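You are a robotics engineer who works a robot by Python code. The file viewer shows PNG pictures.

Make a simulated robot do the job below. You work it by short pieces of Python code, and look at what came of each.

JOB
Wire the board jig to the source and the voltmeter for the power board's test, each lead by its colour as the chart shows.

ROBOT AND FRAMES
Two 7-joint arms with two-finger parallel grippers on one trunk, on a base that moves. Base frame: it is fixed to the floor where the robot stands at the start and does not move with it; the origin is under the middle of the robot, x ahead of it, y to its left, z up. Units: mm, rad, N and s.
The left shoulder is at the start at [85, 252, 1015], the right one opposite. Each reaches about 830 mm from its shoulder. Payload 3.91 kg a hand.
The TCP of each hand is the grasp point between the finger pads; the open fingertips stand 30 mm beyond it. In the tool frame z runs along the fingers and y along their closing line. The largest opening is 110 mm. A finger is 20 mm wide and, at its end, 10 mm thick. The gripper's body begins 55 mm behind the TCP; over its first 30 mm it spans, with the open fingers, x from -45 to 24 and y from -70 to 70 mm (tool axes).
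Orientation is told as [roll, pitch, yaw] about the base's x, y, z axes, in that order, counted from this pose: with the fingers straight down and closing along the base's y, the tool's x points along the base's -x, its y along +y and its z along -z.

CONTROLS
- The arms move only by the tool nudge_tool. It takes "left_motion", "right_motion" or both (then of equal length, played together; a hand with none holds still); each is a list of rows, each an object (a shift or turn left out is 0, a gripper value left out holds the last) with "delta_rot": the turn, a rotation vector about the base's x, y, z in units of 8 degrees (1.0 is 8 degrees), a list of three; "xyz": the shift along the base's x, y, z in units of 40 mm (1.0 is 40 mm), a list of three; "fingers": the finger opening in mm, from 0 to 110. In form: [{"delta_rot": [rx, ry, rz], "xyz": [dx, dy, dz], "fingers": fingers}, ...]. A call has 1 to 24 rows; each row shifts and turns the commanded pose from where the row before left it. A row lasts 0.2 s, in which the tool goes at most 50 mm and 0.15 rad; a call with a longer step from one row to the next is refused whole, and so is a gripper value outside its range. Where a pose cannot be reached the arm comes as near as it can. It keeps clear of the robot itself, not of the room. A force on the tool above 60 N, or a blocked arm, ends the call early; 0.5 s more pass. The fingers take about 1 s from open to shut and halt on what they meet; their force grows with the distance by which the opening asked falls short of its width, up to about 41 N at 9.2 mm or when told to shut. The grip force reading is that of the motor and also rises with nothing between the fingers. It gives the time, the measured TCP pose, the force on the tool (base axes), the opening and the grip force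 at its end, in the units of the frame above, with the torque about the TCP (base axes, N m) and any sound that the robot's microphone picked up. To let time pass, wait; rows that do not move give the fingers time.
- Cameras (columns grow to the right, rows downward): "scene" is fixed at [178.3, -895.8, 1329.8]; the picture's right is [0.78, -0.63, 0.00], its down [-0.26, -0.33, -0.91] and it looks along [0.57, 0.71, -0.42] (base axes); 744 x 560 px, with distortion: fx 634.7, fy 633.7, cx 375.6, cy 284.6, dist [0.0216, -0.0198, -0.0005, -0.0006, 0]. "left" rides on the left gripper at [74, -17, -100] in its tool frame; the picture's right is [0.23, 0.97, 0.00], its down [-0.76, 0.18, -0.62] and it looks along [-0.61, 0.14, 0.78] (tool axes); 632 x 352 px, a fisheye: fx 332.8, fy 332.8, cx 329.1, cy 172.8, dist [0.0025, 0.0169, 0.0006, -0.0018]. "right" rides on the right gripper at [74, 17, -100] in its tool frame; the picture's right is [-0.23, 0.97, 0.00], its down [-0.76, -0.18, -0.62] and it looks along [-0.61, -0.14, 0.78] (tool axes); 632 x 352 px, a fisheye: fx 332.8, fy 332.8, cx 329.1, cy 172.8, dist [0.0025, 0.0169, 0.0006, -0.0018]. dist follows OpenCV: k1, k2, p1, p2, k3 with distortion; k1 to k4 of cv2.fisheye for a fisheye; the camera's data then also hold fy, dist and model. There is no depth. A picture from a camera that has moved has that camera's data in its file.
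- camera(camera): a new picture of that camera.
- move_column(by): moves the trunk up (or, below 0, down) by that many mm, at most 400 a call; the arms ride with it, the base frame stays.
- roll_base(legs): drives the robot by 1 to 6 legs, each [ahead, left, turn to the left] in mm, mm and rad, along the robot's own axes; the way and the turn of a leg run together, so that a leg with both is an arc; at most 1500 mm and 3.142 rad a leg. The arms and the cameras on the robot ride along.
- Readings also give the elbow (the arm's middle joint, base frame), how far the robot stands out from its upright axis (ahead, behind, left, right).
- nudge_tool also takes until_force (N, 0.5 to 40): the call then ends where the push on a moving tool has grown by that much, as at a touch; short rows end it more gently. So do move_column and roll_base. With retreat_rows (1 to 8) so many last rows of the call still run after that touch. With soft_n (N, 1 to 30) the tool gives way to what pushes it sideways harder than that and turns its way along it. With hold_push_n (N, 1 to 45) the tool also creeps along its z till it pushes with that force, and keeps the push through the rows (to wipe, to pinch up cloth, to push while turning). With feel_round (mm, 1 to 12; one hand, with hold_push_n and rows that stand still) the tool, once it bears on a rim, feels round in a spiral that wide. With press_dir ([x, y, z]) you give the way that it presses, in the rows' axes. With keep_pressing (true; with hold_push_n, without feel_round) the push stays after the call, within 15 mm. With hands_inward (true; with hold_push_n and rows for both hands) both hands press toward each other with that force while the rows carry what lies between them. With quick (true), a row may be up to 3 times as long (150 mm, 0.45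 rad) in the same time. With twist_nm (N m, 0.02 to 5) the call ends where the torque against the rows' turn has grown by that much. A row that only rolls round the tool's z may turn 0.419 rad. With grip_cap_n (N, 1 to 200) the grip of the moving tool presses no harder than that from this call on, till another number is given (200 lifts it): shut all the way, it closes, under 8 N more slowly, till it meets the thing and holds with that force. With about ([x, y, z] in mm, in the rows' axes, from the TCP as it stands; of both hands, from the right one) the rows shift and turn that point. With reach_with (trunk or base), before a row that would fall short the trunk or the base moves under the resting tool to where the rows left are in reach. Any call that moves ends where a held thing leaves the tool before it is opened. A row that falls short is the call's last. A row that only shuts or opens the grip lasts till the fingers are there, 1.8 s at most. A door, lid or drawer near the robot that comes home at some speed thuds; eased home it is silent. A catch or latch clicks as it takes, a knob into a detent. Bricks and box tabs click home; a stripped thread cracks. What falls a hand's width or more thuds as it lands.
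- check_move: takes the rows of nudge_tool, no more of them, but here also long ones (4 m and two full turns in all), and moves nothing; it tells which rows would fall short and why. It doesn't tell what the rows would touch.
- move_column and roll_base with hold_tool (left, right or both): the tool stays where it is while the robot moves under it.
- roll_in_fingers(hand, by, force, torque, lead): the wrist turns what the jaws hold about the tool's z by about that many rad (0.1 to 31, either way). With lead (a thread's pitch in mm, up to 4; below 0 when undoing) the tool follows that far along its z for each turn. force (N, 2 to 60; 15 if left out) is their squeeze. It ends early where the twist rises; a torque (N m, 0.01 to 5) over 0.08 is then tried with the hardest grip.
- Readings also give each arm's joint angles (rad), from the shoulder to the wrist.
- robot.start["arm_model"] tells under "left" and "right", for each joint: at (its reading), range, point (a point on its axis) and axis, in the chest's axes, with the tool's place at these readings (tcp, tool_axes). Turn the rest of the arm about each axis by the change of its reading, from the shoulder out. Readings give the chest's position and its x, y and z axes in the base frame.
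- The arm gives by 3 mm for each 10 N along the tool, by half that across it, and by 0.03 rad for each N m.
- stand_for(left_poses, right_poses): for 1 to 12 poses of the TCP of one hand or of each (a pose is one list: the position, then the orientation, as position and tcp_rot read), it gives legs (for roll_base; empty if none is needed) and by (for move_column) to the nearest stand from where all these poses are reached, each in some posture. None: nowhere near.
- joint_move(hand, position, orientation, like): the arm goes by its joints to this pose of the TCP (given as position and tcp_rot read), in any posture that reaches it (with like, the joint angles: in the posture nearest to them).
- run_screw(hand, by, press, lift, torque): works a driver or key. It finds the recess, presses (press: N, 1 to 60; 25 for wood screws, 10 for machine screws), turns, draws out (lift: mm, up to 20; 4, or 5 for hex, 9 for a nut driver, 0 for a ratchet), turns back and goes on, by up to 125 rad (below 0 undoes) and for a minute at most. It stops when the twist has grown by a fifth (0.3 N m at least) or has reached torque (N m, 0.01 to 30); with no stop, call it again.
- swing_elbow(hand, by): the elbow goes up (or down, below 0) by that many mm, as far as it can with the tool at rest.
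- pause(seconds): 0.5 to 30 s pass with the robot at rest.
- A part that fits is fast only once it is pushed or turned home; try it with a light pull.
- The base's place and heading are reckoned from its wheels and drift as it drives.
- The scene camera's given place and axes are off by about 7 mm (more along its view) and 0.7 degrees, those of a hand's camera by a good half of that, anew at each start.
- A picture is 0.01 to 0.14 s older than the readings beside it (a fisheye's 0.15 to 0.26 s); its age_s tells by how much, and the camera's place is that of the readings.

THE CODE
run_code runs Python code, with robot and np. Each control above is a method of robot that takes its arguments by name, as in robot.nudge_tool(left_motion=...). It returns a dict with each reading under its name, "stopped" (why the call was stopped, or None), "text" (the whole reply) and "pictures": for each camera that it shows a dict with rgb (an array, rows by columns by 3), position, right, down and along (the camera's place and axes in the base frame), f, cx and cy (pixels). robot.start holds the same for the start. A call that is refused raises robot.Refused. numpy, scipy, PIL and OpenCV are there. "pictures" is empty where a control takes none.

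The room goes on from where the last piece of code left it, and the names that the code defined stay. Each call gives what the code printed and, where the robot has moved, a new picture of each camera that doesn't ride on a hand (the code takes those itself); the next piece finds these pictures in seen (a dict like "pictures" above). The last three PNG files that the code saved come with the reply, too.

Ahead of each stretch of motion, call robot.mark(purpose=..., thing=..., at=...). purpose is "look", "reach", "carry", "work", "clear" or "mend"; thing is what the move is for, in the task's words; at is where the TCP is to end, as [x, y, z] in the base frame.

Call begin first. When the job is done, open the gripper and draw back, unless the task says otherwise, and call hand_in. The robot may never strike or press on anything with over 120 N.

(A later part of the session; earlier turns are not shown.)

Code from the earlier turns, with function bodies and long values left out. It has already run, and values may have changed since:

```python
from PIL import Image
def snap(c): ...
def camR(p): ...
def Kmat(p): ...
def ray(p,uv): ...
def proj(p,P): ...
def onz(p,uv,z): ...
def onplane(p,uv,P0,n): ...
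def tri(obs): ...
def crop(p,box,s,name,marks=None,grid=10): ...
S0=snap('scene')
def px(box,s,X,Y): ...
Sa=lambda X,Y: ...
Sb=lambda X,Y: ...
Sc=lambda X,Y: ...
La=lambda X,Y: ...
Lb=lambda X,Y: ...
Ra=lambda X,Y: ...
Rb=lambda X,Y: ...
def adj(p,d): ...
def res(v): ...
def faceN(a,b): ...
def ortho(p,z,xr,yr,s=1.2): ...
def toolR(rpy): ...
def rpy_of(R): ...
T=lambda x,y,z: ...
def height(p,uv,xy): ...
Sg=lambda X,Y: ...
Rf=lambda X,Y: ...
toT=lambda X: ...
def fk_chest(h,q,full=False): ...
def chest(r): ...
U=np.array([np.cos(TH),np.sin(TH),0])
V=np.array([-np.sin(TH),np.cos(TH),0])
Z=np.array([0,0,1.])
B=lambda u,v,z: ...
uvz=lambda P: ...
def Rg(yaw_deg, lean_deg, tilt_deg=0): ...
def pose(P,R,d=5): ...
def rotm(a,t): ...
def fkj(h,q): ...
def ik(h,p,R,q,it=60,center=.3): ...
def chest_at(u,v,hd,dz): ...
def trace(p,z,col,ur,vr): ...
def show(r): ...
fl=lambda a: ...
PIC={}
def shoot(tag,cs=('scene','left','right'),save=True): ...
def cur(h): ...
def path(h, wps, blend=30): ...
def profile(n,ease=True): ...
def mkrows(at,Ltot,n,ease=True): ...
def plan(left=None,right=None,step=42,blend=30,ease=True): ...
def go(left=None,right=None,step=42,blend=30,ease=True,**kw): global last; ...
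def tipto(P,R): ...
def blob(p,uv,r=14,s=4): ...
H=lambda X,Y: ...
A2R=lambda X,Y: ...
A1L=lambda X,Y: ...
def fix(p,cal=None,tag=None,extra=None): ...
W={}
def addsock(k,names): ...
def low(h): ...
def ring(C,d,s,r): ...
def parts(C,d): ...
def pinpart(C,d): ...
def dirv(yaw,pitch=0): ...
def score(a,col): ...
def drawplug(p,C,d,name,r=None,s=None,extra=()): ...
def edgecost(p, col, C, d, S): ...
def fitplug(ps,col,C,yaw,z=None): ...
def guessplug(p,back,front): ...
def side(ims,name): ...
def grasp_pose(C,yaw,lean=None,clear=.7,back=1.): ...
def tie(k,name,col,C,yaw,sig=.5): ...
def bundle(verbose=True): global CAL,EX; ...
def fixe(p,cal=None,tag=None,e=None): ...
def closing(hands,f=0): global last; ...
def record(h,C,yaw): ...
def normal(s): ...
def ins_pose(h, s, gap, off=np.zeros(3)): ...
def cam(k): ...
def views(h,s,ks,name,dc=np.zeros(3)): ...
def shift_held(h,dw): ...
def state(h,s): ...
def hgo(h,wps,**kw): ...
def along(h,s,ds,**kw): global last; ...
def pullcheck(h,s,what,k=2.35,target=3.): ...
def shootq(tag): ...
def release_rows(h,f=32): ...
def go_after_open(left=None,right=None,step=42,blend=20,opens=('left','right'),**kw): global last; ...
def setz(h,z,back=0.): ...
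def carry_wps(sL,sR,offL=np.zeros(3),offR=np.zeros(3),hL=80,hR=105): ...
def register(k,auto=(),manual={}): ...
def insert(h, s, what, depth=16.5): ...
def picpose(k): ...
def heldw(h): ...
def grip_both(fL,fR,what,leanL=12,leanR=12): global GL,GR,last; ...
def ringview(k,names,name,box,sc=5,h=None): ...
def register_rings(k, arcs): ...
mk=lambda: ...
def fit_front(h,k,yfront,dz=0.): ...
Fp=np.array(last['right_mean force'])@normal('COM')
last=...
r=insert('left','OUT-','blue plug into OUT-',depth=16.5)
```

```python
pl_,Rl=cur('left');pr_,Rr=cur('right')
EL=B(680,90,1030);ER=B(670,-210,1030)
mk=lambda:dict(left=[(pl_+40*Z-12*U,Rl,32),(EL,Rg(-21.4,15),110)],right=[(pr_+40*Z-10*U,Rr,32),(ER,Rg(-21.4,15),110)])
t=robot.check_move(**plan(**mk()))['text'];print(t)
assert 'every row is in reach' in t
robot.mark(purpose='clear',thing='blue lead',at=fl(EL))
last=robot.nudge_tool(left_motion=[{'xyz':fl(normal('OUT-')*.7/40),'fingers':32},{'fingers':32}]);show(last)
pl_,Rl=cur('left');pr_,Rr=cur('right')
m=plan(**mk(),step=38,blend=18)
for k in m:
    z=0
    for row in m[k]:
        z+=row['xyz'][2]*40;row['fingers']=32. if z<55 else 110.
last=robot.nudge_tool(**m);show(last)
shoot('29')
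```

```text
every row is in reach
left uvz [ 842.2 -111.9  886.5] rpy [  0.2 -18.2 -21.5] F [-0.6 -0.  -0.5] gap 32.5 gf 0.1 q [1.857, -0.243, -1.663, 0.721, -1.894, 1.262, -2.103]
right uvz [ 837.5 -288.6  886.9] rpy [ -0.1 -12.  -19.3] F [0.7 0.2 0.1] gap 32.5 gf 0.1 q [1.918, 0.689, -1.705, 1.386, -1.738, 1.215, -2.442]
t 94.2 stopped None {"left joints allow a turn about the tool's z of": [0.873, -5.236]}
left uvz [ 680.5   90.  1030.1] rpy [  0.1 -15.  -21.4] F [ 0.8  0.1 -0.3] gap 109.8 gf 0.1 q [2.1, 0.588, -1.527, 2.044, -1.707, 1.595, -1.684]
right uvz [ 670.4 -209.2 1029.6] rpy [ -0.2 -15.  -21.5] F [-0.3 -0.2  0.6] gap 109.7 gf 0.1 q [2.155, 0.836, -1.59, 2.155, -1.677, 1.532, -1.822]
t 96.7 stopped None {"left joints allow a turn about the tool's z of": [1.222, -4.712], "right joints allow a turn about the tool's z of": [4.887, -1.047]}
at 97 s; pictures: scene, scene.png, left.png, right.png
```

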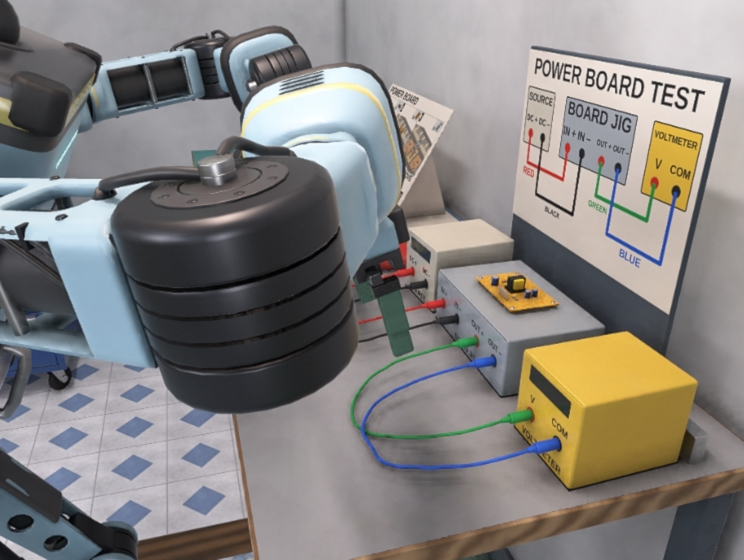

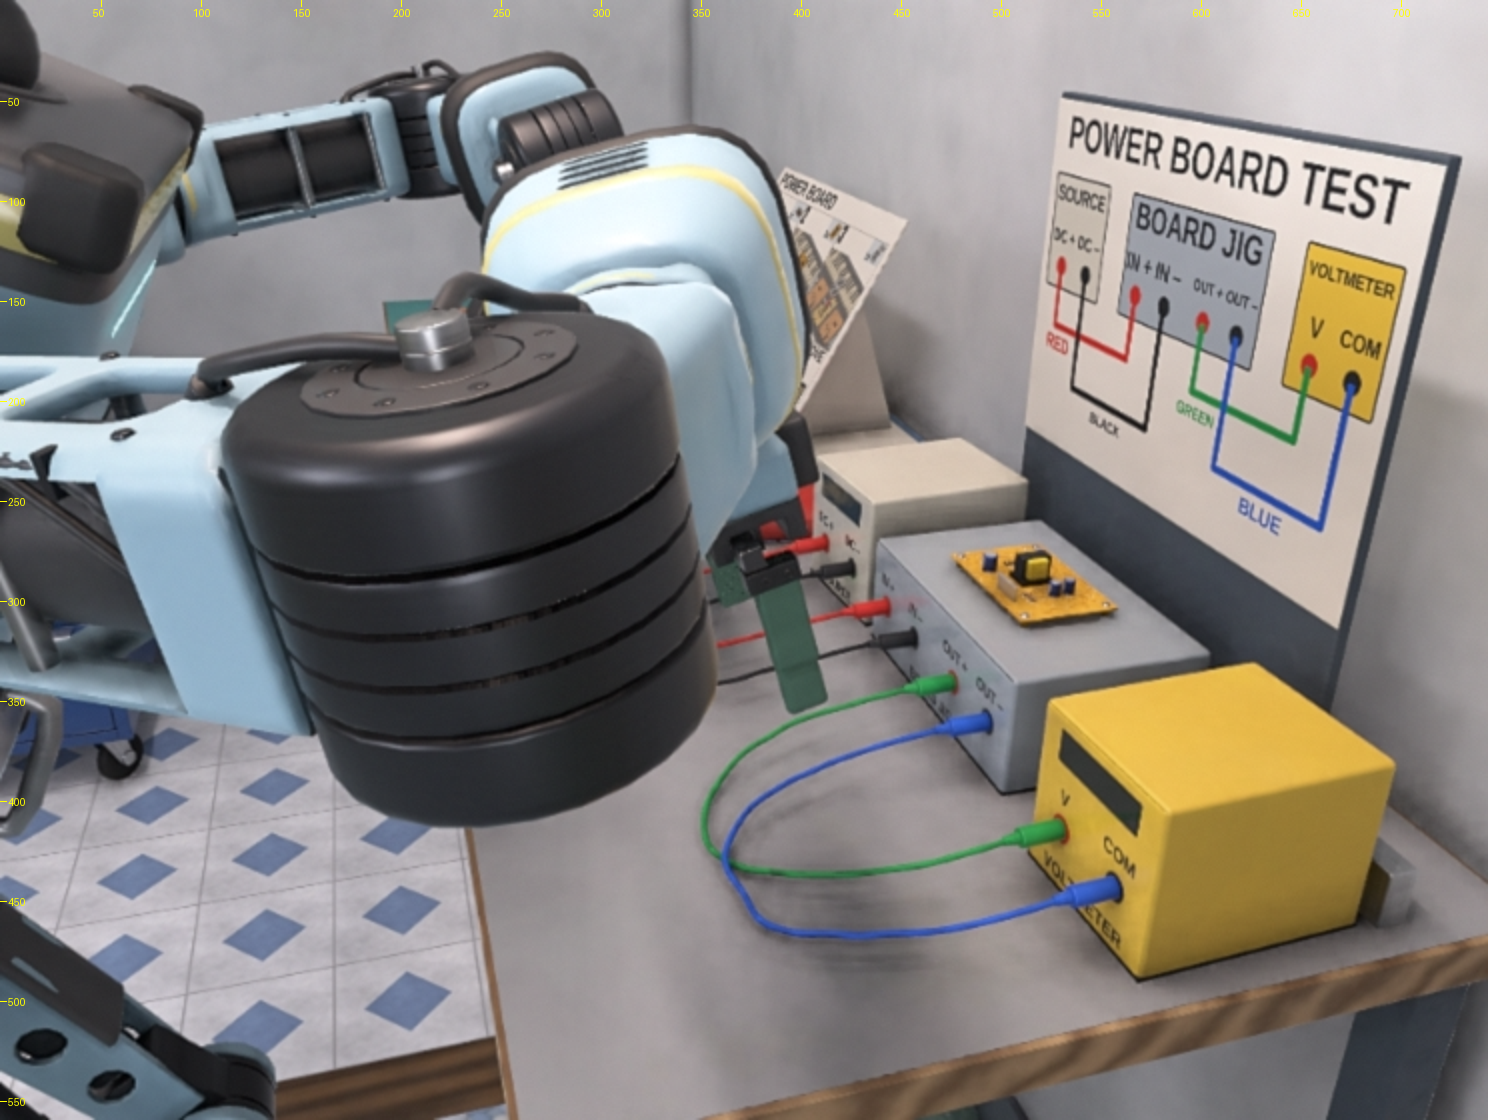

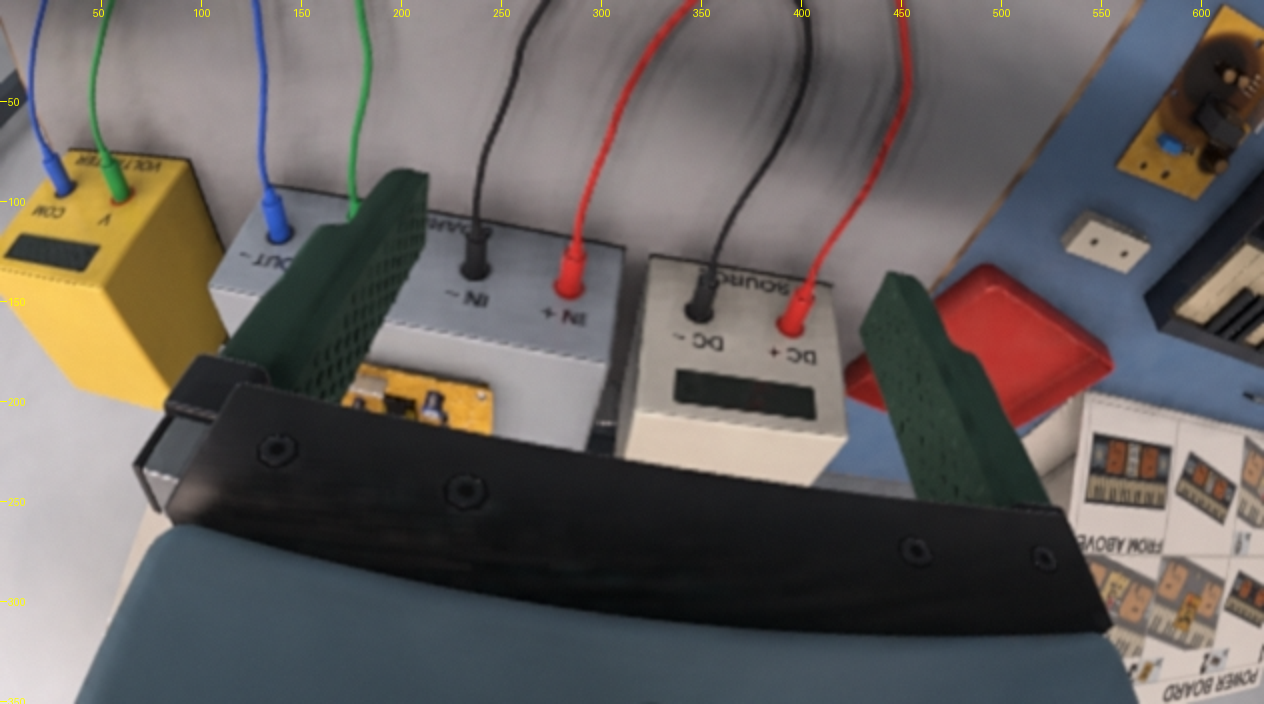

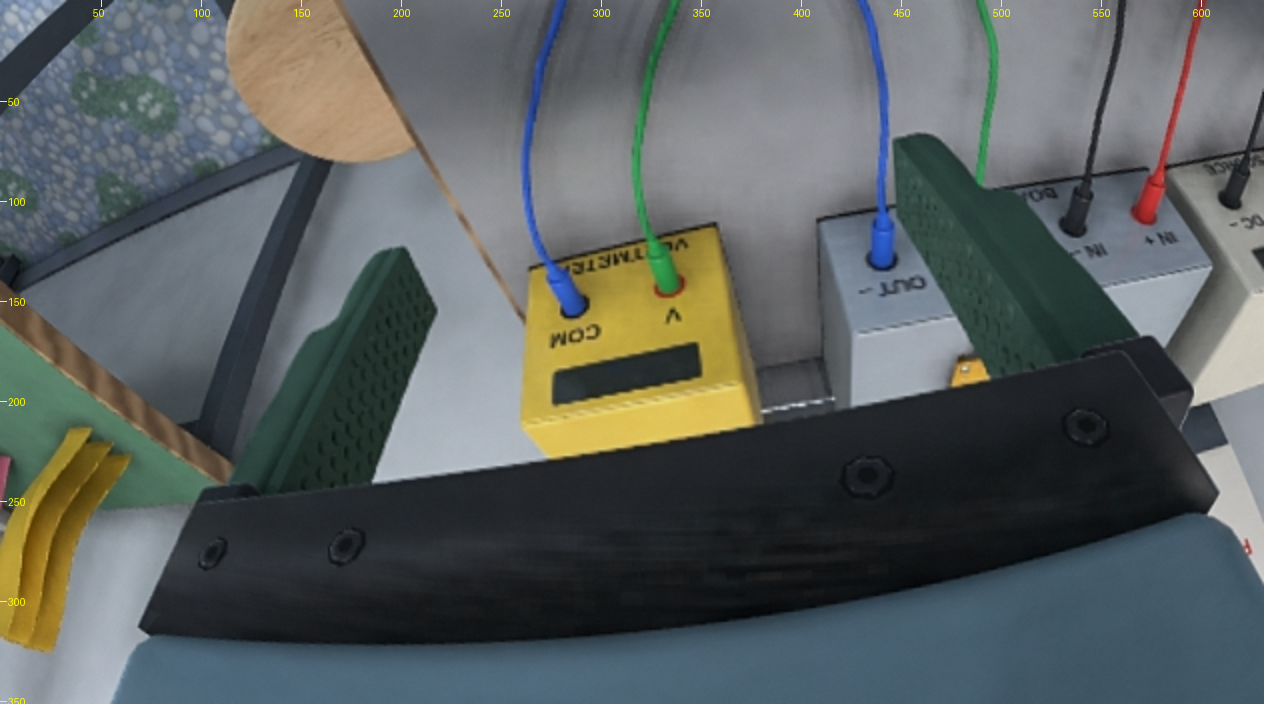

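```python
p=cam('29S');ims=[]
for s in ['DC+','DC-','IN+','IN-','OUT+','OUT-','V','COM']:
    ims.append(drawplug(p,W[s]-14*normal(s),normal(s),None,r=22,s=9))
o=Image.new('RGB',(396*4,396*2))
for i,im in enumerate(ims): o.paste(im,(396*(i%4),396*(i//4)))
o.save('a.png')
d=np.abs(PIC['29S']['rgb'].astype(int)-S0['rgb'].astype(int)).max(2)
Image.fromarray(np.clip(d*3,0,255).astype(np.uint8)).resize((1116,840)).save('b.png')
```

```text
at 97 s; pictures: a.png, b.png
```

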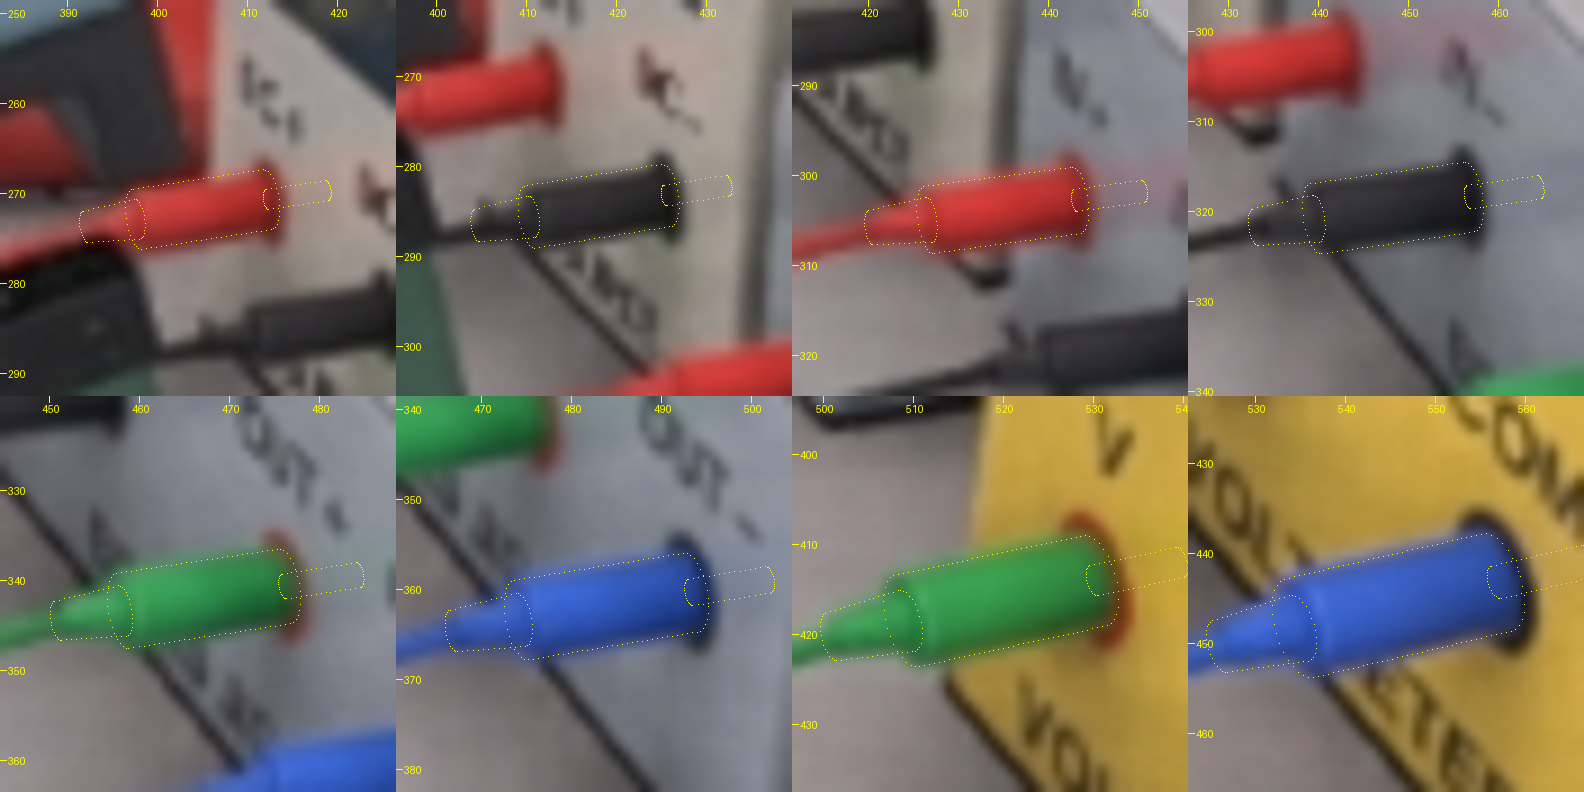

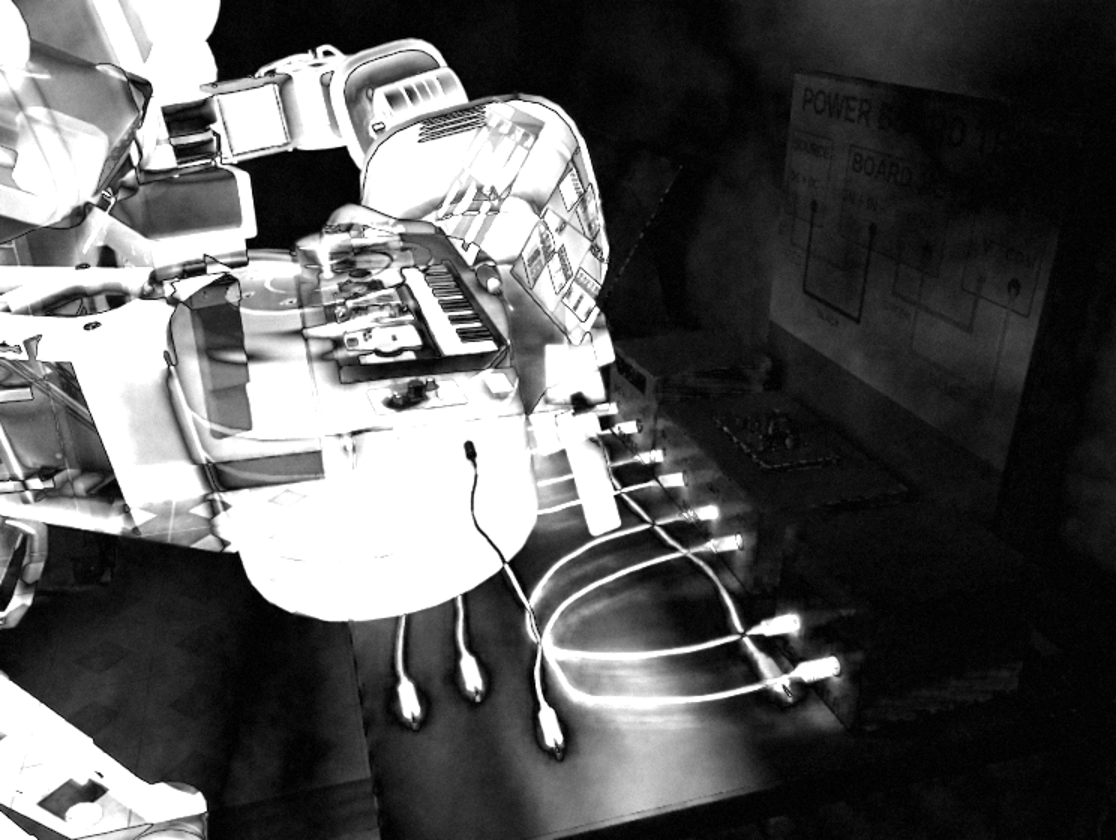

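Request:
hand_in()

```text
Handed in.
```

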